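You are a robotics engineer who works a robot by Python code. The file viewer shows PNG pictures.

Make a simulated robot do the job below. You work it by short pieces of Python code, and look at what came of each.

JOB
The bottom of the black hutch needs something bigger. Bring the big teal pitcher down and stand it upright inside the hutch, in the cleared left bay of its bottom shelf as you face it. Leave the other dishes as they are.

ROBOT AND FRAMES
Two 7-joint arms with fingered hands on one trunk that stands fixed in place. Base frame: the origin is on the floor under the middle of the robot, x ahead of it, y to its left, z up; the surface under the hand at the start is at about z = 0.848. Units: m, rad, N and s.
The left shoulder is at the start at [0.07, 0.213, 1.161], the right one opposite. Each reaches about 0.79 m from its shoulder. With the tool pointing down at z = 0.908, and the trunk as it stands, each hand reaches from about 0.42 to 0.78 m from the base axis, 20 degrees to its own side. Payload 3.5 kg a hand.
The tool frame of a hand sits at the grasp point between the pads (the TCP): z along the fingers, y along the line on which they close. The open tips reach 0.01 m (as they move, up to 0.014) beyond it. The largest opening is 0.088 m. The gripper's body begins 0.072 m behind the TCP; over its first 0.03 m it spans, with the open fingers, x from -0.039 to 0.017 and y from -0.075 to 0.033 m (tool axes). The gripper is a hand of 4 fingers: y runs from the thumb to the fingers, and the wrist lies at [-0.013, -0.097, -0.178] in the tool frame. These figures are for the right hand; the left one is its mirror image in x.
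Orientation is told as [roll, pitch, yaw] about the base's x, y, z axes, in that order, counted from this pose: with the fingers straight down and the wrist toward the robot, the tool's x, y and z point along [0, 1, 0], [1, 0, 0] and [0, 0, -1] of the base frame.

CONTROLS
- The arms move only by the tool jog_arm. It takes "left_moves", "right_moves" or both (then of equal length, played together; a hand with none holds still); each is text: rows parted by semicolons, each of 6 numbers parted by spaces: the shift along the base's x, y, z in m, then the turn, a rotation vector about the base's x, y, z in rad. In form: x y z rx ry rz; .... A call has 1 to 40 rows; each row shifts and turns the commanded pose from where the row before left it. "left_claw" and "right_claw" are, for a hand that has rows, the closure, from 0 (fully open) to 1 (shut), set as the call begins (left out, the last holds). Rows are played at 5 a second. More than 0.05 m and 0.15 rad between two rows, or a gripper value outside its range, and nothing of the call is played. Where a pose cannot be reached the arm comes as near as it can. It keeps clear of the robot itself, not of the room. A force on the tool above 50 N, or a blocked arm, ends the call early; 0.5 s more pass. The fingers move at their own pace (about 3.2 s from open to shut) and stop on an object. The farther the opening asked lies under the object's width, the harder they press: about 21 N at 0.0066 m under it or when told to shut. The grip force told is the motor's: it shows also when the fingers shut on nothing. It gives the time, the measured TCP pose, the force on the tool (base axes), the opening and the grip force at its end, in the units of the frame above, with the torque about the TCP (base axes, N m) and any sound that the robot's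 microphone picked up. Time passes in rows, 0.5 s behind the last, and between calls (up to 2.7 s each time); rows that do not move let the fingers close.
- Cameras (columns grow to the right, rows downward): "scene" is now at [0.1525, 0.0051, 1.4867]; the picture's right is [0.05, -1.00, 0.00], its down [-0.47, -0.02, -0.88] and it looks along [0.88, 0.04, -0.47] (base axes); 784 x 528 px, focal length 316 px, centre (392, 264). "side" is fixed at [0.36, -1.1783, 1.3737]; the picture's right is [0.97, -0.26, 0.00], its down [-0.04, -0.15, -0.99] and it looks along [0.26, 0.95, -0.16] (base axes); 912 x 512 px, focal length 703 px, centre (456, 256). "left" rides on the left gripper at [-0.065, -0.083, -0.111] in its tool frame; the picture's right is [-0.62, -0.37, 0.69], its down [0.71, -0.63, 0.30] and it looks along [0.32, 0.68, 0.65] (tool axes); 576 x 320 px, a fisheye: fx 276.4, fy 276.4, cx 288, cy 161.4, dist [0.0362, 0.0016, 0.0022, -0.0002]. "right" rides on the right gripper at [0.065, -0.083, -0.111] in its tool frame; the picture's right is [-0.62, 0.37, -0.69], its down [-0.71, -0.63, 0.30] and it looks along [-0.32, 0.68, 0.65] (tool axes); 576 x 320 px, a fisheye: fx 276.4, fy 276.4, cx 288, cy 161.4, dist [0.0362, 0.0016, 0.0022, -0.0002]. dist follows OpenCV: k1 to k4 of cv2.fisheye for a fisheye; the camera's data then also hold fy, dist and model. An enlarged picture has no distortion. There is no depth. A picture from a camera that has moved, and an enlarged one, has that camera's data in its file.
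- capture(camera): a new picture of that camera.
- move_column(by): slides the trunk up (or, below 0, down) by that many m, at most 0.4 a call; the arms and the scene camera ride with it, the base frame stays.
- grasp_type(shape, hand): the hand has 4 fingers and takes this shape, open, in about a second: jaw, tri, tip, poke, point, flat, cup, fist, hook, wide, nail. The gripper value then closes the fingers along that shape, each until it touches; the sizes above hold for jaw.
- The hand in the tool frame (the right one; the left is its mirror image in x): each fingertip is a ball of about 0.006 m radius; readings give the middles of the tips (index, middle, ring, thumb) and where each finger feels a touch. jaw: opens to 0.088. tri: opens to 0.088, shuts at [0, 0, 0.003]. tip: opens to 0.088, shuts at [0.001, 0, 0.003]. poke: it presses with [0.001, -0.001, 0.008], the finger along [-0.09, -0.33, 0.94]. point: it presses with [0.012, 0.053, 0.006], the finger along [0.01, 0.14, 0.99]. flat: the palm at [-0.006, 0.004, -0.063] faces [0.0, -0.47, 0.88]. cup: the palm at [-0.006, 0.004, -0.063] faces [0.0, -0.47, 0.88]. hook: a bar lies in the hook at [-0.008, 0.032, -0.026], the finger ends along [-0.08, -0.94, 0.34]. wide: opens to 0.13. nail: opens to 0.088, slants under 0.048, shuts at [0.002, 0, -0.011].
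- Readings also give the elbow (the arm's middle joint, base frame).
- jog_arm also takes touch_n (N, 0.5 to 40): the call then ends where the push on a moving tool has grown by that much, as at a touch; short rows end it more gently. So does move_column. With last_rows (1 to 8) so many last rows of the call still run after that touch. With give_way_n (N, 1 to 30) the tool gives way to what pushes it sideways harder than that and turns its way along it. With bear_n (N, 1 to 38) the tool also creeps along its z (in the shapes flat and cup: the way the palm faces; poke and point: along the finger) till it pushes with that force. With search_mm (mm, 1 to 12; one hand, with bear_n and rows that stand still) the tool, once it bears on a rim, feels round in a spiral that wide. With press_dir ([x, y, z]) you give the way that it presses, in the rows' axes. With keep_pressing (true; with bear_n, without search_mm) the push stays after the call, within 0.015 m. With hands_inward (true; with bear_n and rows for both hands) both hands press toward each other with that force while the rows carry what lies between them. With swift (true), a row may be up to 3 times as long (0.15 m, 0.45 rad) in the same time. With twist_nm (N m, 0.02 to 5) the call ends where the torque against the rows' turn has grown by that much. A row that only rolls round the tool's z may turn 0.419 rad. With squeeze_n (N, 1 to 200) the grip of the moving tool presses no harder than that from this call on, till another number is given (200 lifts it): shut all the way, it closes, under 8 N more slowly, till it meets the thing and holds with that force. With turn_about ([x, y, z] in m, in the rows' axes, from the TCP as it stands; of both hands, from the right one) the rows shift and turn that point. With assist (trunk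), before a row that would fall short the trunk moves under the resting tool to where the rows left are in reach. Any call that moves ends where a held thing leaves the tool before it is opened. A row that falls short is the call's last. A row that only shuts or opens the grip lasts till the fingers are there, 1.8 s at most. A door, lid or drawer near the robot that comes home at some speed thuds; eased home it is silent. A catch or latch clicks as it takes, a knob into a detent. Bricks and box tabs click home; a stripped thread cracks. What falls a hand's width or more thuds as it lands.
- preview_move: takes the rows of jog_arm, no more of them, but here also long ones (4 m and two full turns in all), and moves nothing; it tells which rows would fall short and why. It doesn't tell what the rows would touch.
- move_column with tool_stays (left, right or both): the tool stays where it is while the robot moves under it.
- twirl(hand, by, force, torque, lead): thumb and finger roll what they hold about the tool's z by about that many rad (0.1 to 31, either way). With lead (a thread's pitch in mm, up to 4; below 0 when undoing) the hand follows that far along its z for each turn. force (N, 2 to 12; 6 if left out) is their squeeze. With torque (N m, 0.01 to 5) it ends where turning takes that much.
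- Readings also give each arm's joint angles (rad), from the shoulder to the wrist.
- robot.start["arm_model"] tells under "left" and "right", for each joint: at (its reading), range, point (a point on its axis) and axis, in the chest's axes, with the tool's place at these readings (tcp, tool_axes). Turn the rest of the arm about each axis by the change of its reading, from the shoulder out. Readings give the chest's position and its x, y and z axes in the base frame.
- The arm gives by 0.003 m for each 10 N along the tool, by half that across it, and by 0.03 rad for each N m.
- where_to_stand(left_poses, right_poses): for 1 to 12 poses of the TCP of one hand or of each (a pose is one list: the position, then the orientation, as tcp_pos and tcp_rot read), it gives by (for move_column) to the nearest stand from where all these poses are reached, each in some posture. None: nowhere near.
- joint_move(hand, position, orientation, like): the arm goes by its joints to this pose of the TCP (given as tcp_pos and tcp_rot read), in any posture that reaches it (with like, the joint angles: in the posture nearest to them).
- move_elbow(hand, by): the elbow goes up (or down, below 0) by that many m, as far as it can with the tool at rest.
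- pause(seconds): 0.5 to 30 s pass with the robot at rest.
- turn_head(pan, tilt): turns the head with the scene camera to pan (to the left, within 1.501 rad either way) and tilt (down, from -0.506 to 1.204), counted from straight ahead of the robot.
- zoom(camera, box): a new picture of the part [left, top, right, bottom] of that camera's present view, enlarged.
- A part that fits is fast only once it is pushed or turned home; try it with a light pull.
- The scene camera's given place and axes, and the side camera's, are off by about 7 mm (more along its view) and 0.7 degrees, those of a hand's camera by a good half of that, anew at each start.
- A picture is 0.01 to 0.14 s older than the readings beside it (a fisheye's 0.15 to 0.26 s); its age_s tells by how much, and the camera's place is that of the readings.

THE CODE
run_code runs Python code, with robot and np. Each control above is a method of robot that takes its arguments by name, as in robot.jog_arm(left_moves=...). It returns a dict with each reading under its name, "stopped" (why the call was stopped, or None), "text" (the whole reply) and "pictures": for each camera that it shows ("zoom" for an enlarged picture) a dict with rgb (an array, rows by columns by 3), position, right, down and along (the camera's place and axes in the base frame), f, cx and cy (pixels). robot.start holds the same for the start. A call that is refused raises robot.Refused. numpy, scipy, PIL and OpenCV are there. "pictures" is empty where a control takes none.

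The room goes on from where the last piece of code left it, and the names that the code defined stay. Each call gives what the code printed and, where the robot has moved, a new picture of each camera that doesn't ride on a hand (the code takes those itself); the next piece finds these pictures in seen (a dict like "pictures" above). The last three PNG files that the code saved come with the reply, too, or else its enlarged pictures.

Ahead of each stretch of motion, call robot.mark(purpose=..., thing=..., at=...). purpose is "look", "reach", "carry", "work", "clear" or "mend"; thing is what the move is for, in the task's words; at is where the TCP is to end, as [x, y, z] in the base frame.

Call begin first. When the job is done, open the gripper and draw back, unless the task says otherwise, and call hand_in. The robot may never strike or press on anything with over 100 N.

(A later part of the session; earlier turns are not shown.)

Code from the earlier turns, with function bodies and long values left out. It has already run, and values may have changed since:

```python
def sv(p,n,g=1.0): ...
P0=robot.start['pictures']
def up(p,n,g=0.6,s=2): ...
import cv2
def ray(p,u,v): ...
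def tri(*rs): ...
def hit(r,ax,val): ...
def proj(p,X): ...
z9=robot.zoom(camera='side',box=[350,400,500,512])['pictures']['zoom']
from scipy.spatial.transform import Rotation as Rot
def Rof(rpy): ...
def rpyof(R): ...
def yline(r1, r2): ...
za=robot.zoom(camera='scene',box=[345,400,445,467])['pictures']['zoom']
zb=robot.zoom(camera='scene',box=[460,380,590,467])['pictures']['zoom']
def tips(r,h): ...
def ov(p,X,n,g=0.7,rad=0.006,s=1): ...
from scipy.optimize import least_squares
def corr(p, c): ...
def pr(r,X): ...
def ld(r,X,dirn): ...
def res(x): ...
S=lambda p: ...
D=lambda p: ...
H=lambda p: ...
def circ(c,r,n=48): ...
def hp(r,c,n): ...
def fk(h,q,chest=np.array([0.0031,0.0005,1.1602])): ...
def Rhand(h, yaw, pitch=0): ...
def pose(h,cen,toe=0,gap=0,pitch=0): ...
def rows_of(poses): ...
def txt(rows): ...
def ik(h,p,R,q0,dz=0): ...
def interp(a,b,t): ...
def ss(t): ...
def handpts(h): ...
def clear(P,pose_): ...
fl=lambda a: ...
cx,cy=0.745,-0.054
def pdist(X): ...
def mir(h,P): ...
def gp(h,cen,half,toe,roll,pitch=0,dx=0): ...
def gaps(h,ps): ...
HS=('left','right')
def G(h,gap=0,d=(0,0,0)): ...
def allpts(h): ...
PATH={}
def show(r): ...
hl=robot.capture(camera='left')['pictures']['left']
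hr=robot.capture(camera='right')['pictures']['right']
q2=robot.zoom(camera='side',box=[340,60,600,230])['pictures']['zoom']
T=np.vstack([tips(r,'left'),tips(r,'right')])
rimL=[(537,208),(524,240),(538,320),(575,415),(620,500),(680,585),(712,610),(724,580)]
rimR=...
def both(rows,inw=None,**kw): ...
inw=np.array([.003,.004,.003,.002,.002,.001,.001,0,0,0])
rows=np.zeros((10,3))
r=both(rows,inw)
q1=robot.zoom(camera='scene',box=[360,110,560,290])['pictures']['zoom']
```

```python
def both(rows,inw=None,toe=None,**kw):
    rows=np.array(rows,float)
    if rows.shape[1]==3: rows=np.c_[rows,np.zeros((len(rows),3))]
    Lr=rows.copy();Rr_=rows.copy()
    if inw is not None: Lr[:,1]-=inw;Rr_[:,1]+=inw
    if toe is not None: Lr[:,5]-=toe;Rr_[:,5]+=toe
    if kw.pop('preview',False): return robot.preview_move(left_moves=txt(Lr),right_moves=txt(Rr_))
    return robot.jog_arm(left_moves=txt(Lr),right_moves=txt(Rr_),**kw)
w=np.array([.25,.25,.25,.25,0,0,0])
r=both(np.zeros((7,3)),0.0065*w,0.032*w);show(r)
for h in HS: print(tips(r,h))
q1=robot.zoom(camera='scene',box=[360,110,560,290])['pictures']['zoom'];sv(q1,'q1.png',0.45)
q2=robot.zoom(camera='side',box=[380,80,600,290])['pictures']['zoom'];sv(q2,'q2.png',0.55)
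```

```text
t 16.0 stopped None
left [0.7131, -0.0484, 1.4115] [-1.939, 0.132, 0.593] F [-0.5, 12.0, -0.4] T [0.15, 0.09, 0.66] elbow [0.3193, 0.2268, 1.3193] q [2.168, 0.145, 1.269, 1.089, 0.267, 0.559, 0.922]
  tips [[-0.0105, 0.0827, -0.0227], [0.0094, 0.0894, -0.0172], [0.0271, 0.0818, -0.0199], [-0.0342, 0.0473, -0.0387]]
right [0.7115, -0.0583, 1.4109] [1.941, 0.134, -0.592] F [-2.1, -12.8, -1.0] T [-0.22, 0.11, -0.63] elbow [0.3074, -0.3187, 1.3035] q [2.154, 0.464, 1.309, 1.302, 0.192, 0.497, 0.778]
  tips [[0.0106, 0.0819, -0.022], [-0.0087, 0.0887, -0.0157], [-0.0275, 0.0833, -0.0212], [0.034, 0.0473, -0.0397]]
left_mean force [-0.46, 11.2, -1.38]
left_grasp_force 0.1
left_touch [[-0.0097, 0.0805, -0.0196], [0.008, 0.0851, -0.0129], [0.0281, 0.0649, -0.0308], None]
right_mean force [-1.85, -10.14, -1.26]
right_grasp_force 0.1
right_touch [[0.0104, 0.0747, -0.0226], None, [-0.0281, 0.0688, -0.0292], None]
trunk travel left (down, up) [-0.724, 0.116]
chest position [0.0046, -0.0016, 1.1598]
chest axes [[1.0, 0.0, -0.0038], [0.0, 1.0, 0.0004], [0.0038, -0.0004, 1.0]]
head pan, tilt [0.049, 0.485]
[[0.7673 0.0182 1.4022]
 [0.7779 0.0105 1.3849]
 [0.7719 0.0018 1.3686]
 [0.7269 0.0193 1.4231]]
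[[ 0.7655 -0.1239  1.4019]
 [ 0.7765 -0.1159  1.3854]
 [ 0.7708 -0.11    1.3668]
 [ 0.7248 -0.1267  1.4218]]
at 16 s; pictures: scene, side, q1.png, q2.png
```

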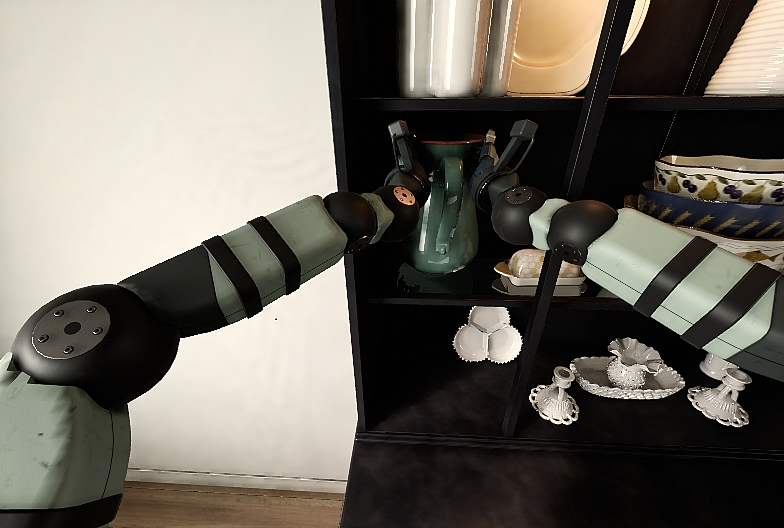

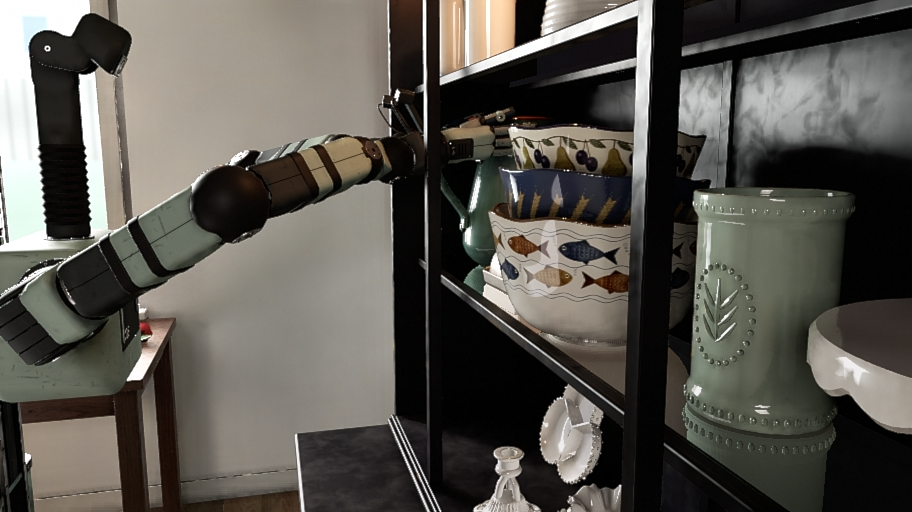

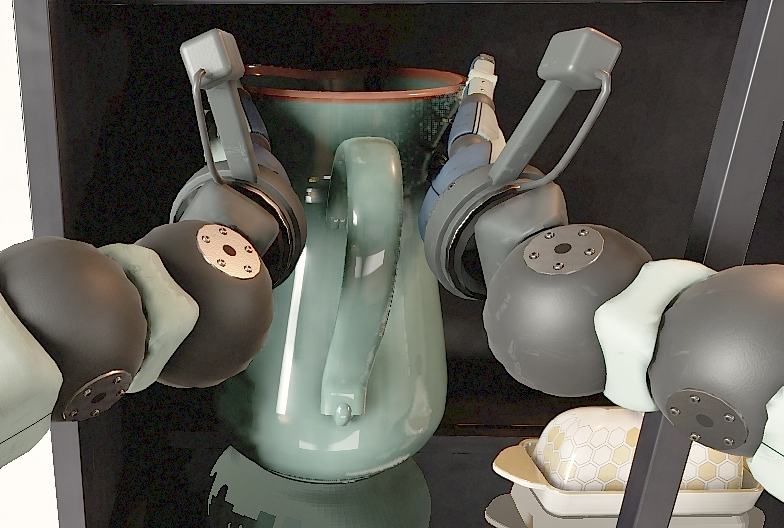

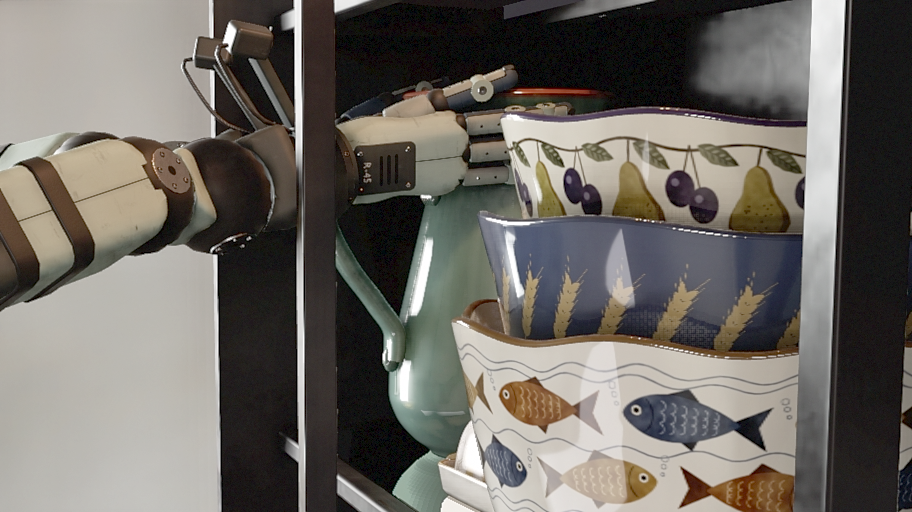

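```python
q2a=q2;q1a=q1;rg=r
robot.mark(purpose='carry',thing='big teal pitcher',at=[0.685,-0.05,1.106])
rows=np.zeros((9,3));rows[:,2]=[0.001,0.002,0.003,0.003,0.003,0.002,0,0,0]
r=both(rows,np.array([.0015,.001,0,0,0,0,0,0,0]));show(r)
for h in HS: print(tips(r,h))
q1=robot.zoom(camera='scene',box=[360,110,560,290])['pictures']['zoom'];sv(q1,'q1.png',0.45)
q2=robot.zoom(camera='side',box=[380,80,600,290])['pictures']['zoom'];sv(q2,'q2.png',0.55)
```

```text
t 18.3 stopped None
left [0.7151, -0.0508, 1.4234] [-1.945, 0.138, 0.596] F [0.8, 15.5, -5.7] T [-0.05, 0.19, 0.72] elbow [0.3153, 0.2197, 1.3248] q [2.178, 0.127, 1.283, 1.049, 0.288, 0.539, 0.927]
  tips [[-0.0109, 0.0818, -0.0212], [0.0086, 0.0897, -0.0159], [0.0266, 0.0806, -0.019], [-0.0342, 0.0473, -0.0387]]
right [0.7138, -0.0605, 1.4203] [1.94, 0.144, -0.6] F [-1.1, -15.4, -6.0] T [0.04, 0.32, -0.78] elbow [0.3049, -0.314, 1.3126] q [2.169, 0.447, 1.323, 1.271, 0.229, 0.482, 0.796]
  tips [[0.0091, 0.082, -0.0224], [-0.0093, 0.0877, -0.017], [-0.027, 0.0829, -0.0214], [0.034, 0.0473, -0.0397]]
left_mean force [0.26, 15.05, -5.71]
left_grasp_force 0.1
left_touch [[-0.009, 0.0793, -0.0178], None, [0.0277, 0.0644, -0.0295], None]
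right_mean force [-0.37, -15.09, -6.62]
right_grasp_force 0.1
right_touch [[0.0099, 0.0774, -0.0223], [-0.0087, 0.0857, -0.0136], [-0.0283, 0.07, -0.0291], None]
trunk travel left (down, up) [-0.724, 0.116]
chest position [0.007, -0.0006, 1.1593]
chest axes [[1.0, 0.0, -0.0062], [0.0, 1.0, 0.0007], [0.0062, -0.0007, 1.0]]
head pan, tilt [0.049, 0.485]
[[ 0.7691  0.0145  1.4145]
 [ 0.7805  0.0077  1.3974]
 [ 0.7731 -0.0018  1.3809]
 [ 0.7286  0.017   1.4344]]
[[ 0.7672 -0.1263  1.4089]
 [ 0.7766 -0.1186  1.3931]
 [ 0.7718 -0.1126  1.3758]
 [ 0.7267 -0.129   1.4307]]
at 18 s; pictures: scene, side, q1.png, q2.png
```

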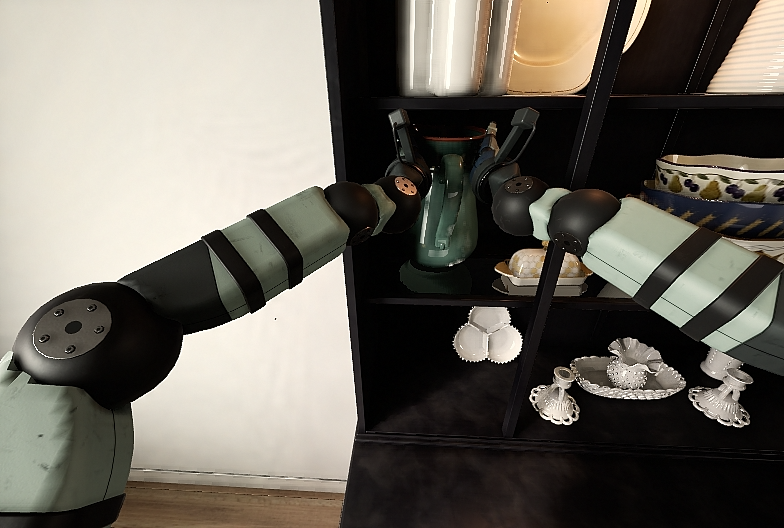

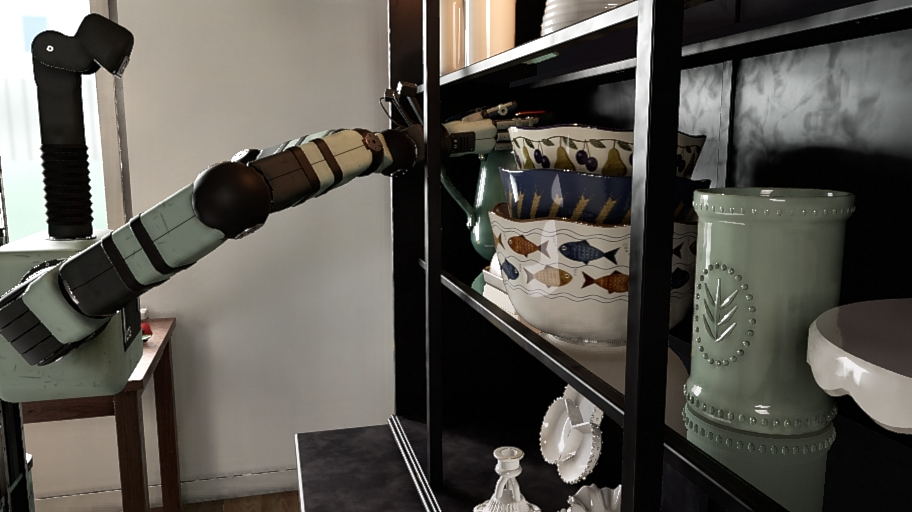

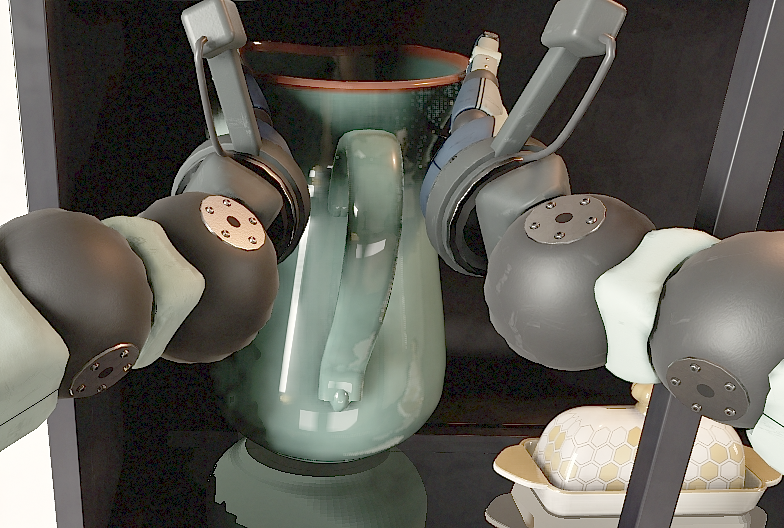

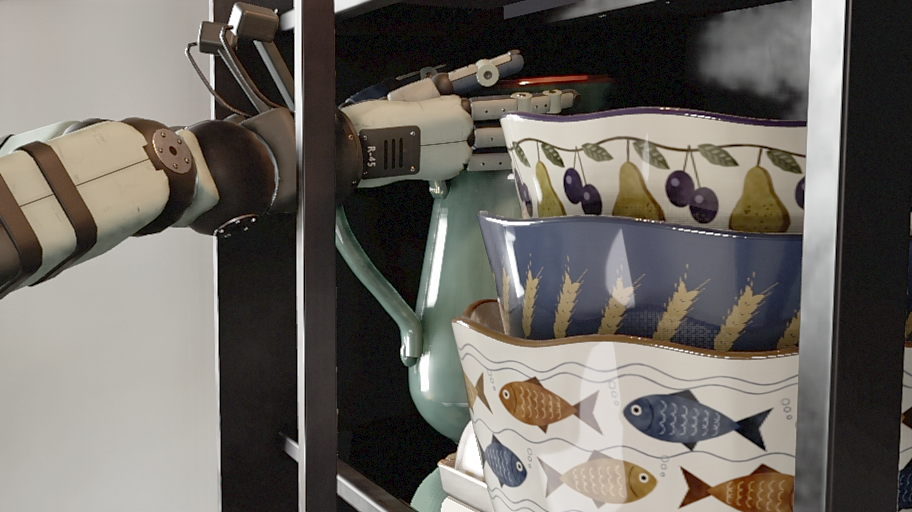

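```python
q2b=q2;q1b=q1
r=robot.pause(seconds=1.0);show(r)
q2=robot.zoom(camera='side',box=[380,80,600,290])['pictures']['zoom']
def shift(a,b,box,m=40):
    l,t,r_,b_=box;A=a['rgb'][t:b_,l:r_].astype(np.float32);B=b['rgb'][t-m:b_+m,l-m:r_+m].astype(np.float32)
    c=cv2.matchTemplate(B,A,cv2.TM_CCOEFF_NORMED);i,j=np.unravel_index(c.argmax(),c.shape)
    f=lambda x,y,z:0.5*(x-z)/(x-2*y+z)
    return round(j-m+f(*c[i,j-1:j+2]),2),round(i-m+f(*c[i-1:i+2,j]),2),round(float(c.max()),2)
print(shift(q2a,q2b,(370,310,415,385)),shift(q2b,q2,(388,305,430,380)),'mm/px',1170/q2['f'])
N=20;t=np.linspace(0,1,N+1)
Lr=np.zeros((N+2,6));Lr[:N,0]=-0.238*np.diff(ss(t));Rr_=Lr.copy()
Lr[:N,2]=0.004*np.diff(ss(t/0.25));Rr_[:N,2]=0.007*np.diff(ss(t/0.25))
print(robot.preview_move(left_moves=txt(Lr),right_moves=txt(Rr_))['text'])
```

```text
t 19.3 stopped None
left [0.7167, -0.0486, 1.4231] [-1.945, 0.14, 0.601] F [0.4, 16.1, -5.4] T [-0.04, 0.24, 0.75] elbow [0.3153, 0.2197, 1.3248] q [2.178, 0.129, 1.283, 1.049, 0.29, 0.543, 0.927]
  tips [[-0.0107, 0.0821, -0.0216], [0.0089, 0.09, -0.0169], [0.0274, 0.082, -0.0209], [-0.0342, 0.0473, -0.0387]]
right [0.7139, -0.0603, 1.4212] [1.938, 0.145, -0.603] F [-1.0, -15.4, -7.5] T [0.02, 0.28, -0.84] elbow [0.3049, -0.314, 1.3126] q [2.169, 0.449, 1.323, 1.271, 0.232, 0.483, 0.796]
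  tips [[0.0101, 0.0799, -0.0193], [-0.0095, 0.0888, -0.0158], [-0.027, 0.0815, -0.0178], [0.034, 0.0473, -0.0397]]
left_mean force [0.4, 15.51, -5.25]
left_grasp_force 0.0
left_touch [[-0.0103, 0.08, -0.0202], [0.0091, 0.0709, -0.027], [0.028, 0.0666, -0.0315], None]
right_mean force [-1.07, -15.41, -7.35]
right_grasp_force 0.1
right_touch [[0.0096, 0.0748, -0.0192], [-0.0098, 0.0678, -0.0253], [-0.028, 0.068, -0.027], None]
trunk travel left (down, up) [-0.724, 0.116]
chest position [0.0069, -0.0005, 1.1593]
chest axes [[1.0, 0.0, -0.0062], [0.0, 1.0, 0.0007], [0.0062, -0.0007, 1.0]]
head pan, tilt [0.049, 0.485]
(np.float64(18.11), np.float64(-5.1), 0.9) (np.float64(-0.76), np.float64(-0.86), 0.98) mm/px 0.6822953114065781
every row is in reach
left fingertips at the last pose, as now bent (base frame): [[0.529, 0.004, 1.421], [0.54, -0.003, 1.404], [0.533, -0.011, 1.387], [0.488, 0.007, 1.442]]
right fingertips at the last pose, as now bent (base frame): [[0.527, -0.109, 1.425], [0.539, -0.105, 1.408], [0.533, -0.095, 1.391], [0.488, -0.117, 1.444]]
at 19 s; pictures: scene, side, 057_zoom.png
```

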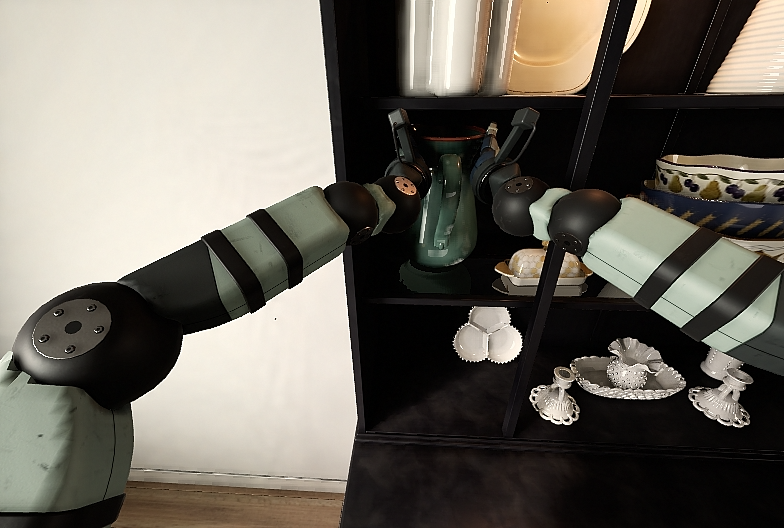

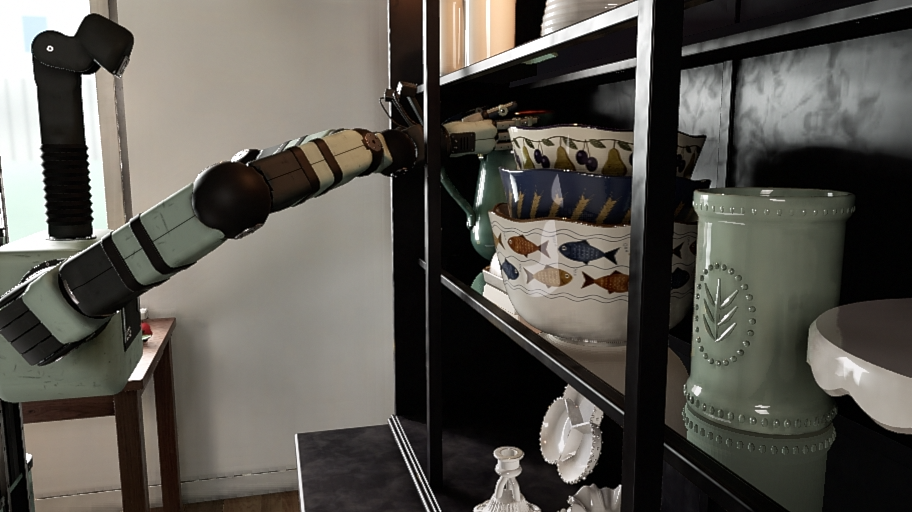

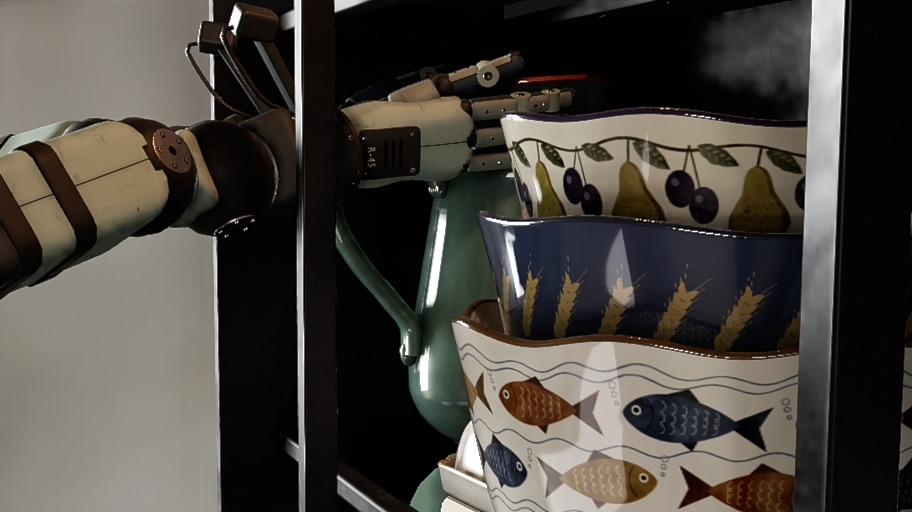

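```python
N=26;t=np.linspace(0,1,N+1)
Lr=np.zeros((N,6));Lr[:N,0]=-0.238*np.diff(ss(t));Rr_=Lr.copy()
Lr[:N,2]=0.004*np.diff(ss(t/0.2));Rr_[:N,2]=0.006*np.diff(ss(t/0.2))
r=robot.jog_arm(left_moves=txt(Lr),right_moves=txt(Rr_));show(r)
for h in HS: print(tips(r,h))
q2=robot.zoom(camera='side',box=[230,80,470,290])['pictures']['zoom'];sv(q2,'q2.png',0.55)
hl=robot.capture(camera='left')['pictures']['left'];hr=robot.capture(camera='right')['pictures']['right']
up(dict(rgb=np.vstack([hl['rgb'],hr['rgb']])),'h.png',0.55)
```

```text
t 25.0 stopped None
left [0.4781, -0.0496, 1.429] [-1.942, 0.137, 0.601] F [-0.1, 19.8, -5.6] T [0.06, 0.23, 0.95] elbow [0.2347, 0.2672, 1.4027] q [2.539, 0.279, 1.58, 1.946, 1.307, 0.813, 1.833]
  tips [[-0.0104, 0.0807, -0.0208], [0.0087, 0.0893, -0.0164], [0.0274, 0.0823, -0.0196], [-0.0342, 0.0473, -0.0387]]
right [0.4774, -0.0605, 1.4276] [1.938, 0.144, -0.604] F [-1.0, -19.8, -7.6] T [-0.01, 0.29, -0.95] elbow [0.2084, -0.3817, 1.3603] q [2.529, 0.702, 1.583, 2.173, 1.129, 0.744, 1.578]
  tips [[0.0098, 0.0809, -0.0211], [-0.0098, 0.0891, -0.0174], [-0.0281, 0.082, -0.0202], [0.034, 0.0473, -0.0397]]
left_grasp_force 0.0
left_touch [[-0.0095, 0.0783, -0.0189], None, [0.0282, 0.0662, -0.0303], None]
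right_grasp_force 0.1
right_touch [[0.0103, 0.0697, -0.0277], None, [-0.0289, 0.0695, -0.0273], None]
trunk travel left (down, up) [-0.724, 0.116]
chest position [0.0036, -0.0003, 1.1605]
chest axes [[1.0, 0.0, -0.0039], [0.0, 1.0, 0.0008], [0.0039, -0.0008, 1.0]]
head pan, tilt [0.049, 0.485]
[[0.5312 0.0149 1.4201]
 [0.5426 0.0093 1.4029]
 [0.537  0.0008 1.3854]
 [0.4913 0.0182 1.4402]]
[[ 0.5303 -0.1252  1.4175]
 [ 0.5409 -0.1198  1.3996]
 [ 0.5353 -0.1111  1.3827]
 [ 0.49   -0.1291  1.4381]]
at 25 s; pictures: scene, side, q2.png, h.png
```

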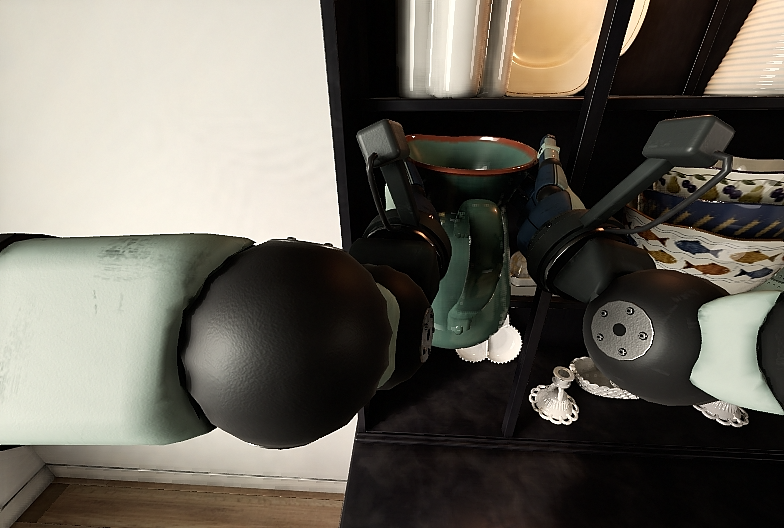

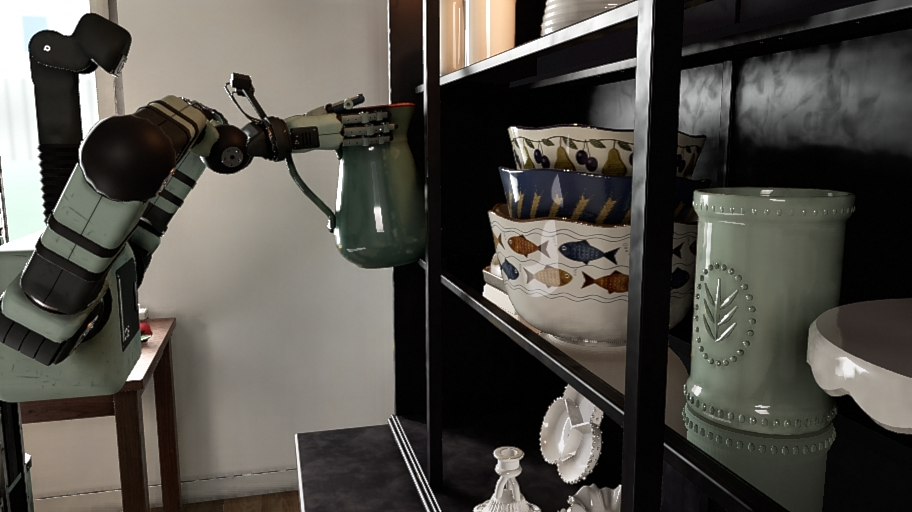

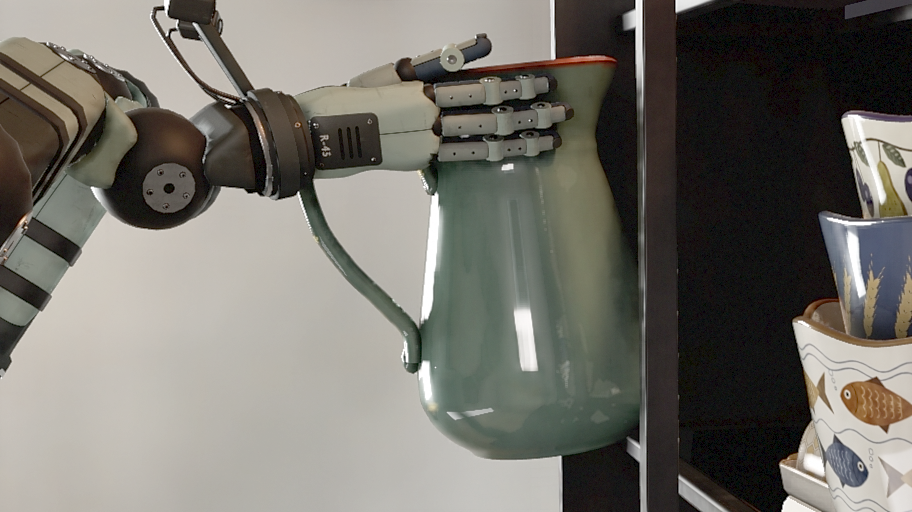

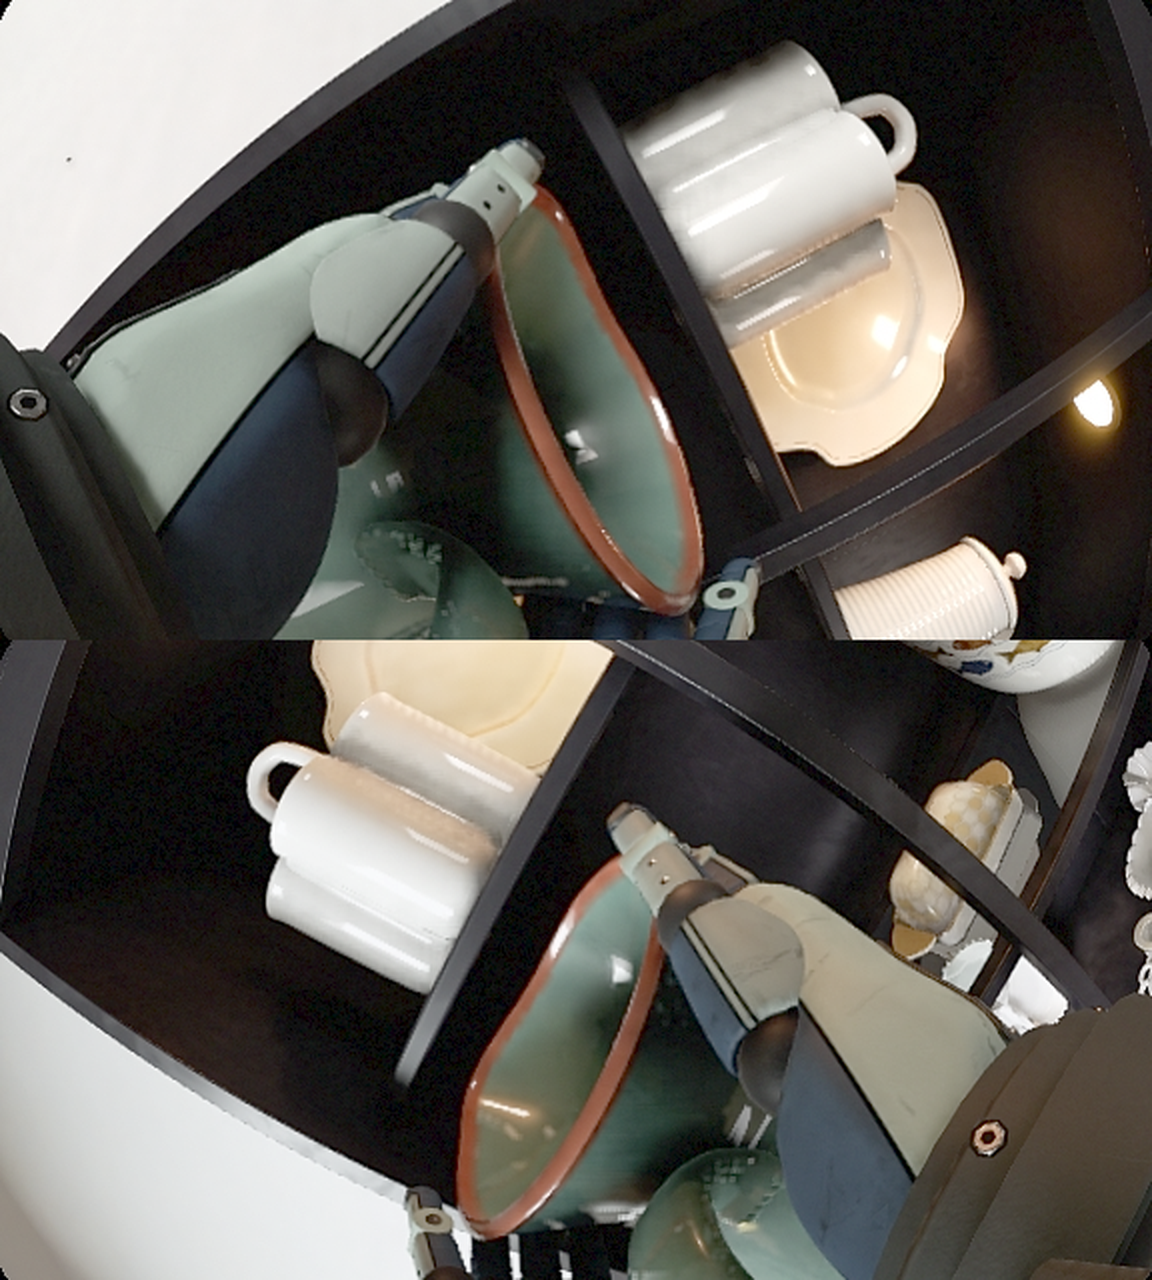

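```python
q2c=q2
for n,(u,v) in dict(spout=(616,59),nub=(404,356),bellyN=(419,385),far=(639,410),far2=(625,240),neckF=(595,135),bottom=(505,459),thumb=(483,33),rim2=(465,70)).items():
    print(n,hit(ray(D(q2),u,v),1,dict(nub=-0.058,thumb=-0.131,bottom=-0.095,spout=-0.05).get(n,-0.054)))
q3=robot.zoom(camera='side',box=[315,195,445,280])['pictures']['zoom']
def pit_pts(base,tilt):
    P=np.vstack([circ([0,0,0],0.046),circ([0,0,0.055],0.0795),circ([0,0,0.196],0.0515),circ([0,0,0.251],0.0705),[[-0.085,-0.004,0.072]]])
    return P@Rot.from_rotvec([0,-tilt,0]).as_matrix().T+base
PP=pit_pts([0.529,-0.054,1.183],0.065)
ov(D(q2),PP,'o1.png',0.5,0.0005);ov(D(q3),PP,'o2.png',0.5,0.0003)
# bottom shelf height from independent views taken at the start
rs=[ray(S(zb),317,347),ray(D(z9),480,402),ray(H(P0['right']),252/2,445/2)]
print(tri(*rs),tri(rs[0],rs[2]),tri(rs[1],rs[2]))
rs=[ray(S(za),173,245),ray(D(z9),327,77),ray(H(P0['right']),76/2,253/2),ray(P0['left'],998/2,384/2)]
print(tri(*rs),tri(rs[1],rs[3]),tri(rs[2],rs[3]))
```

```text
spout [ 0.5884 -0.05    1.4386]
nub [ 0.4438 -0.058   1.2464]
bellyN [ 0.4533 -0.054   1.2265]
far [ 0.6012 -0.054   1.2042]
far2 [ 0.5925 -0.054   1.3197]
neckF [ 0.5729 -0.054   1.389 ]
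bottom [ 0.5035 -0.095   1.1817]
thumb [ 0.4907 -0.131   1.4483]
rim2 [ 0.4883 -0.054   1.4302]
(array([ 0.5727, -0.216 ,  0.8625]), [0.0021, 0.0012, 0.003]) (array([ 0.5761, -0.2175,  0.856 ]), [0.0021, 0.0021]) (array([ 0.5736, -0.215 ,  0.8626]), [0.002, 0.002])
(array([0.5716, 0.0816, 0.859 ]), [0.0021, 0.001, 0.0067, 0.0069]) (array([0.5685, 0.0817, 0.8591]), [0.0039, 0.0039]) (array([0.5721, 0.0809, 0.8547]), [0.0066, 0.0066])
at 25 s; pictures: o1.png, o2.png
```

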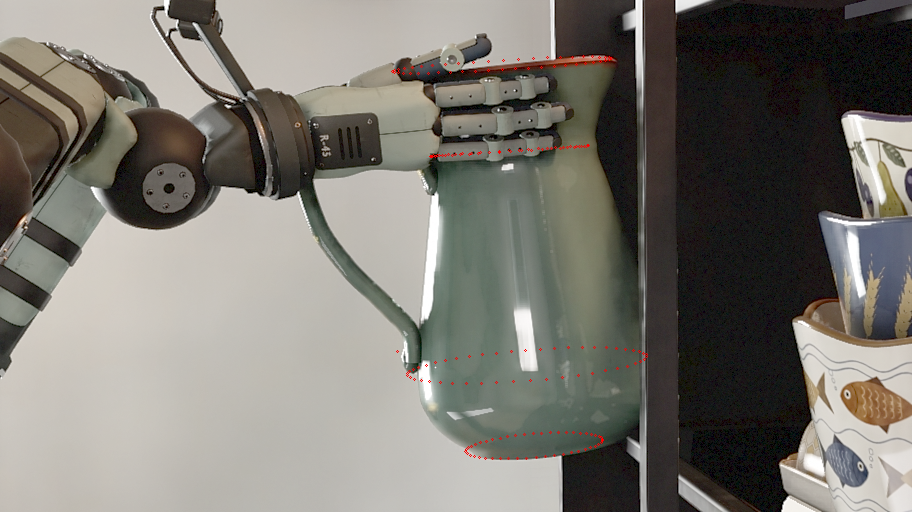

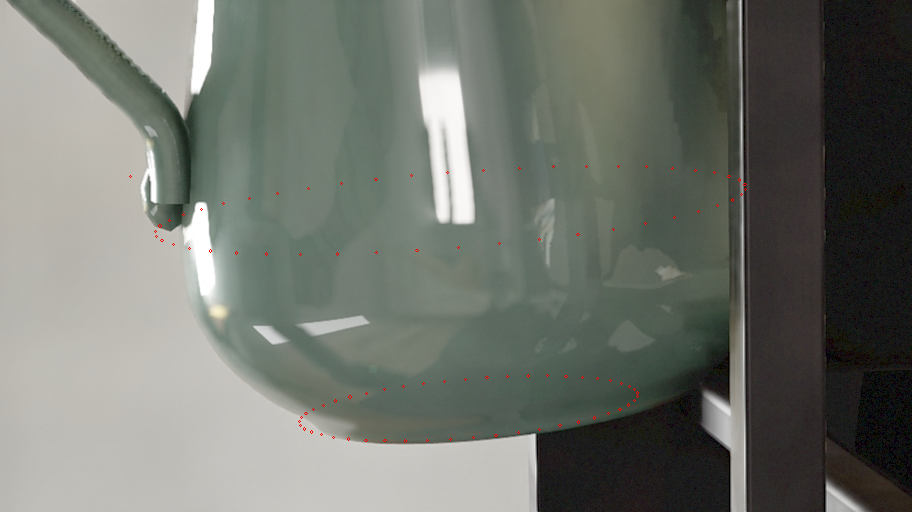

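```python
w=np.diff(ss(np.linspace(0,1,7)))
rows=np.outer(w,[0.001,0.002,0.0,0,0.072,0])
pv=both(rows,preview=True);print(pv['text'])
if 'every row' in pv['text']:
    r=both(rows);show(r)
    q2=robot.zoom(camera='side',box=[230,80,470,290])['pictures']['zoom']
    ov(D(q2),pit_pts([0.517,-0.052,1.179],0.01),'o1.png',0.5,0.0005)
    for h in HS: print(tips(r,h))
```

```text
every row is in reach
left fingertips at the last pose, as now bent (base frame): [[0.529, 0.004, 1.417], [0.538, -0.002, 1.4], [0.531, -0.01, 1.383], [0.49, 0.009, 1.44]]
right fingertips at the last pose, as now bent (base frame): [[0.528, -0.109, 1.42], [0.537, -0.103, 1.402], [0.53, -0.095, 1.384], [0.489, -0.115, 1.442]]
t 26.8 stopped None
left [0.4779, -0.0483, 1.4283] [-1.901, 0.199, 0.611] F [-0.2, 19.7, -3.9] T [0.06, 0.2, 0.92] elbow [0.22, 0.2669, 1.408] q [2.588, 0.281, 1.566, 1.927, 1.299, 0.696, 1.854]
  tips [[-0.0096, 0.0812, -0.0225], [0.0087, 0.0893, -0.0164], [0.0268, 0.0823, -0.0212], [-0.0342, 0.0473, -0.0387]]
right [0.479, -0.058, 1.4297] [1.902, 0.196, -0.609] F [-0.2, -18.7, -7.7] T [-0.1, 0.27, -0.95] elbow [0.2087, -0.378, 1.3666] q [2.557, 0.675, 1.595, 2.136, 1.176, 0.649, 1.618]
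  tips [[0.0098, 0.0809, -0.0211], [-0.0098, 0.0891, -0.0174], [-0.0274, 0.0823, -0.02], [0.034, 0.0473, -0.0397]]
left_grasp_force 0.1
left_touch [[-0.0092, 0.0802, -0.0193], None, [0.0283, 0.0666, -0.0302], None]
right_grasp_force 0.0
right_touch [[0.0096, 0.0691, -0.0278], None, [-0.0274, 0.0705, -0.0283], None]
trunk travel left (down, up) [-0.724, 0.116]
chest position [0.0034, -0.0003, 1.1603]
chest axes [[1.0, 0.0, -0.0037], [0.0, 1.0, 0.0008], [0.0037, -0.0008, 1.0]]
head pan, tilt [0.049, 0.485]
[[0.5294 0.0175 1.414 ]
 [0.5401 0.0108 1.3974]
 [0.5322 0.0036 1.3804]
 [0.4917 0.0196 1.4384]]
[[ 0.5312 -0.1226  1.4163]
 [ 0.5407 -0.1172  1.3977]
 [ 0.5343 -0.1088  1.3819]
 [ 0.4923 -0.1265  1.4394]]
at 27 s; pictures: scene, side, o1.png
```

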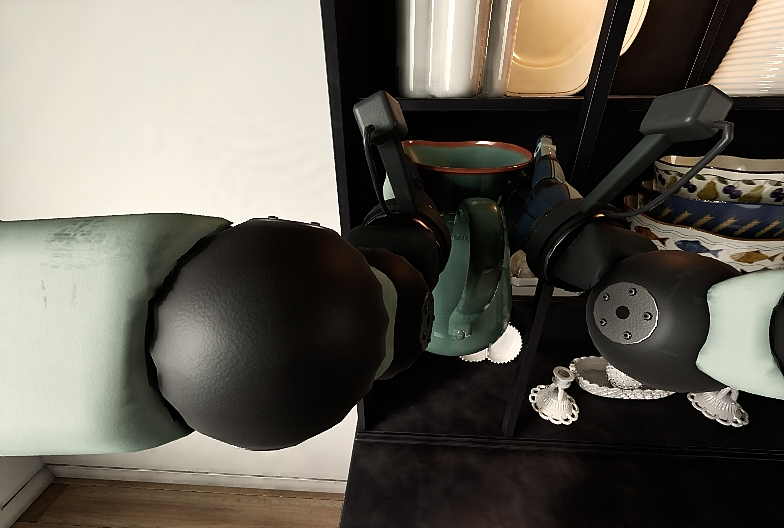

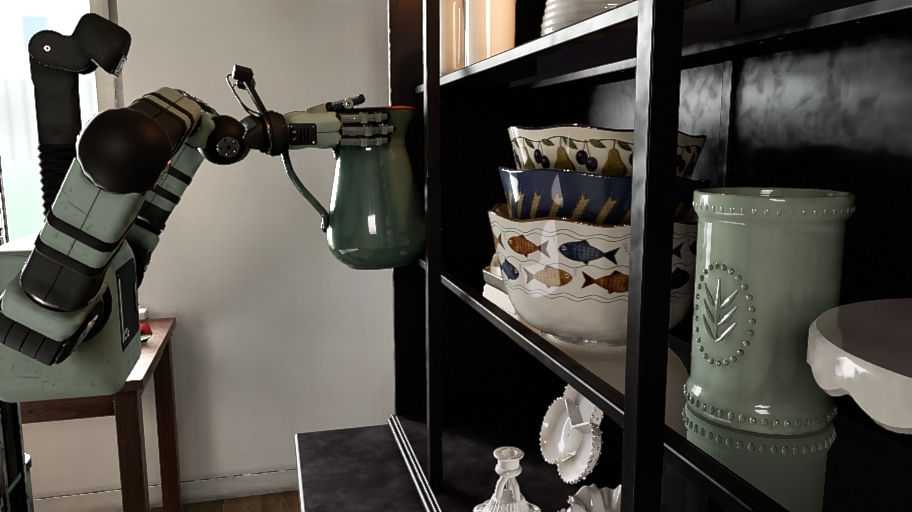

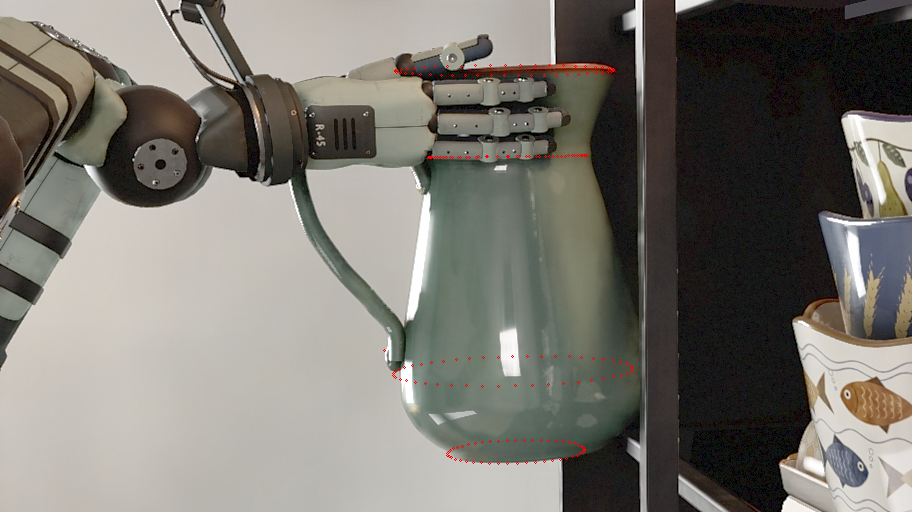

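```python
r=robot.move_column(by=-0.306);show(r)
for h in HS: print(tips(r,h))
q2=robot.zoom(camera='side',box=[240,245,480,470])['pictures']['zoom']
E=np.vstack([np.linspace([0.6205,0.083,1.150],[0.6205,-0.5,1.150],30),np.linspace([0.572,0.083,0.861],[0.572,-0.3,0.861],30)])
ov(D(q2),np.vstack([pit_pts([0.521,-0.052,1.179-0.306],0.02),E]),'o1.png',0.5,0.0005)
hl=robot.capture(camera='left')['pictures']['left'];hr=robot.capture(camera='right')['pictures']['right']
ov(hl,E,'l.png',0.5,0.0005,2);ov(H(hr),E,'r.png',0.5,0.0005,2)
```

```text
t 31.4 stopped None
left [0.4771, -0.0471, 1.1241] [-1.9, 0.201, 0.614] F [0.6, 20.6, -5.0] T [0.1, 0.24, 0.94] elbow [0.2189, 0.2671, 1.1043] q [2.602, 0.283, 1.548, 1.927, 1.285, 0.684, 1.855]
  tips [[-0.0087, 0.08, -0.0195], [0.0087, 0.0893, -0.0164], [0.0283, 0.081, -0.0192], [-0.0342, 0.0473, -0.0387]]
right [0.4765, -0.058, 1.1243] [1.901, 0.197, -0.612] F [-1.5, -21.1, -7.0] T [-0.11, 0.2, -0.97] elbow [0.207, -0.3749, 1.0619] q [2.55, 0.675, 1.602, 2.133, 1.18, 0.651, 1.613]
  tips [[0.0107, 0.0819, -0.0212], [-0.0098, 0.0891, -0.0174], [-0.0263, 0.0815, -0.0208], [0.034, 0.0473, -0.0397]]
left_grasp_force 0.0
left_touch [[-0.0101, 0.0789, -0.0182], None, [0.0292, 0.0664, -0.0277], None]
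right_grasp_force 0.1
right_touch [[0.0104, 0.0692, -0.0279], None, [-0.0278, 0.07, -0.0279], None]
trunk travel left (down, up) [-0.418, 0.422]
chest position [0.0047, -0.0006, 0.8542]
chest axes [[1.0, 0.0, -0.0038], [0.0, 1.0, 0.0007], [0.0038, -0.0007, 1.0]]
head pan, tilt [0.049, 0.485]
[[0.5292 0.0157 1.11  ]
 [0.5391 0.0121 1.093 ]
 [0.5314 0.0022 1.0756]
 [0.4908 0.0209 1.1341]]
[[ 0.5292 -0.1238  1.1115]
 [ 0.538  -0.1174  1.0922]
 [ 0.5304 -0.1095  1.0773]
 [ 0.4896 -0.1266  1.134 ]]
at 31 s; pictures: scene, side, o1.png, l.png, r.png
```

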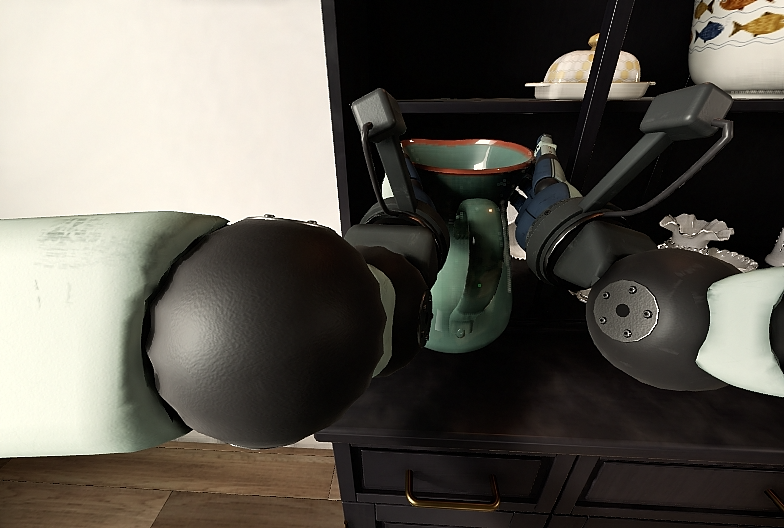

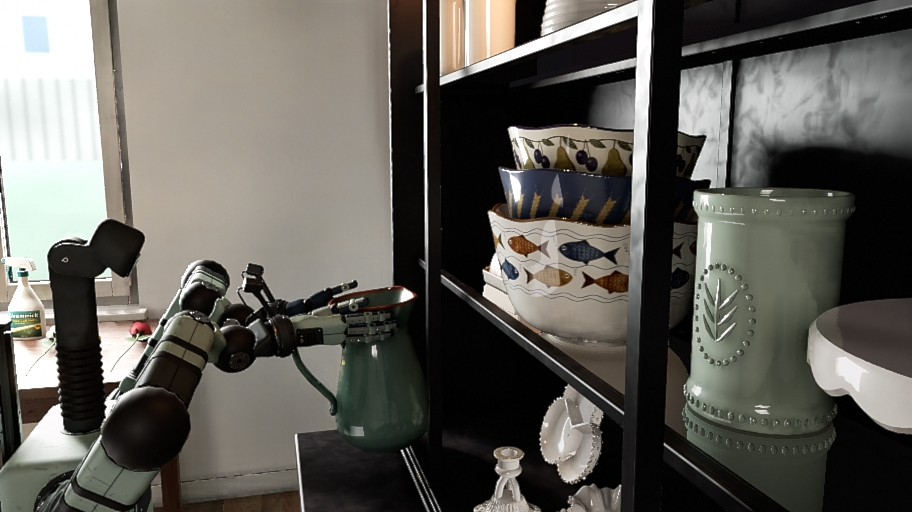

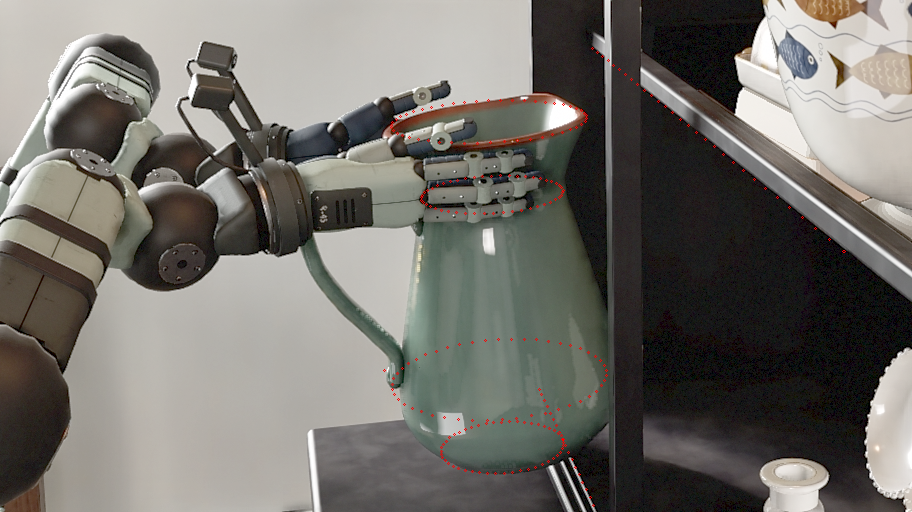

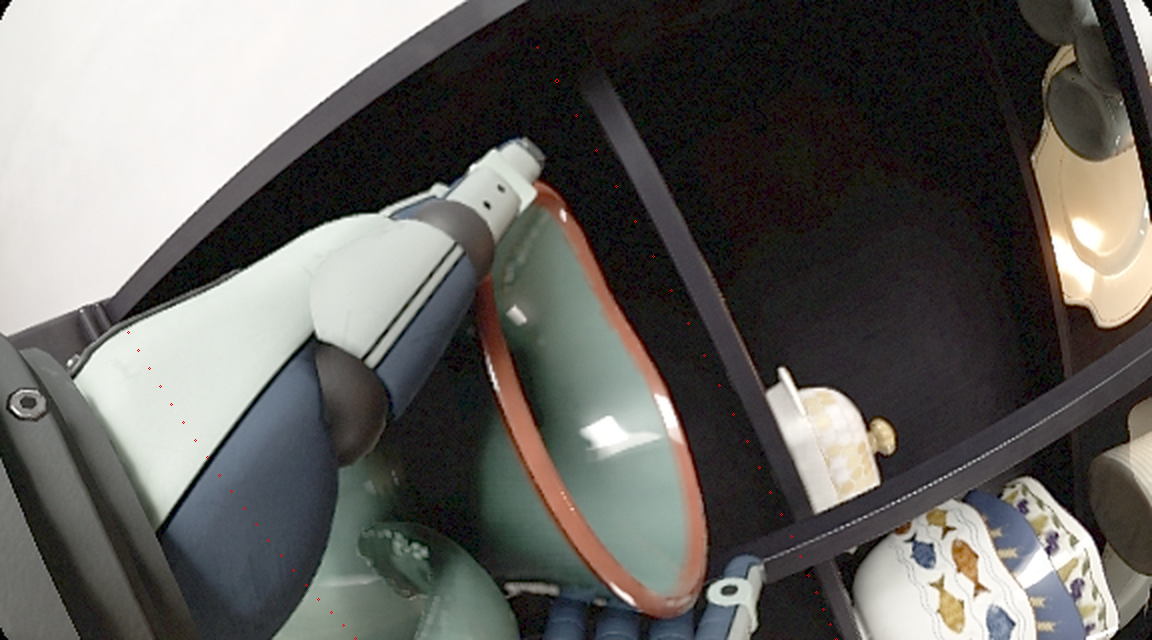

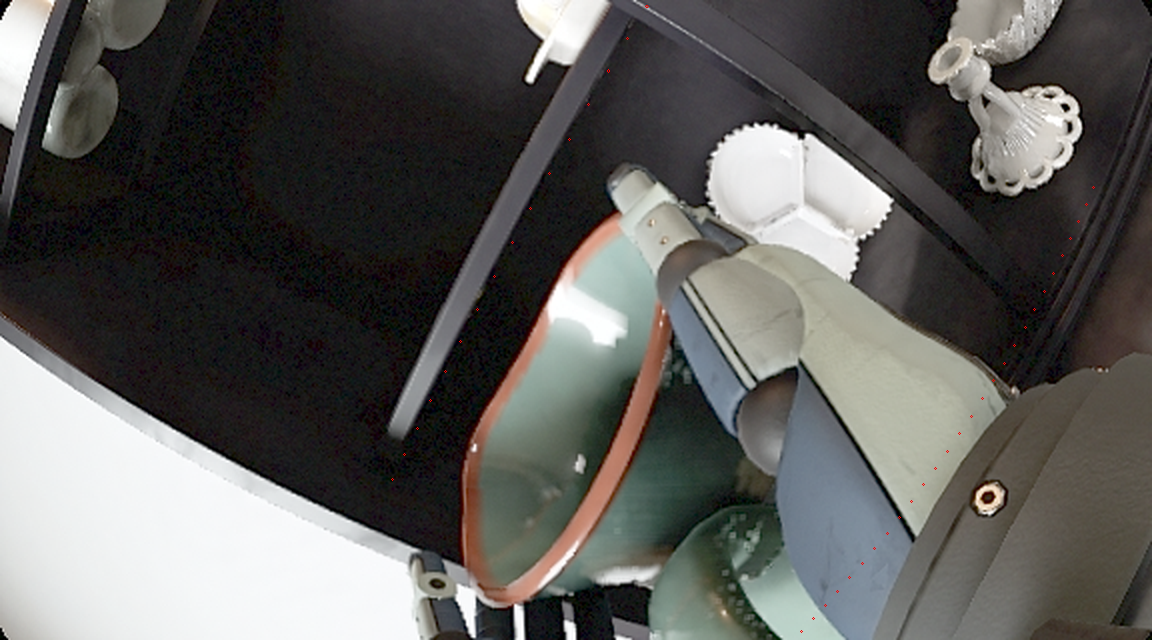

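```python
e1=robot.zoom(camera='scene',box=[470,305,590,385])['pictures']['zoom']
e2=robot.zoom(camera='scene',box=[470,85,590,165])['pictures']['zoom']
E=np.vstack([np.linspace([0.6205,0.083,1.150],[0.6205,-0.5,1.150],60),np.linspace([0.572,0.083,0.861],[0.572,-0.3,0.861],60)])
ov(S(e1),E,'o1.png',0.35,0.0005);ov(S(e2),E,'o2.png',0.4,0.0005)
N=26;t=np.linspace(0,1,N+1)
rows=np.zeros((N,6));rows[:,0]=0.2*np.diff(ss(t));rows[:,2]=-0.003*np.diff(ss(t/0.4))
print(both(rows,preview=True)['text'])
```

```text
every row is in reach
left fingertips at the last pose, as now bent (base frame): [[0.728, 0.003, 1.108], [0.738, -0.003, 1.091], [0.731, -0.012, 1.074], [0.69, 0.009, 1.131]]
right fingertips at the last pose, as now bent (base frame): [[0.73, -0.11, 1.112], [0.738, -0.103, 1.093], [0.731, -0.095, 1.077], [0.69, -0.115, 1.133]]
at 31 s; pictures: scene, side, o1.png, o2.png
```

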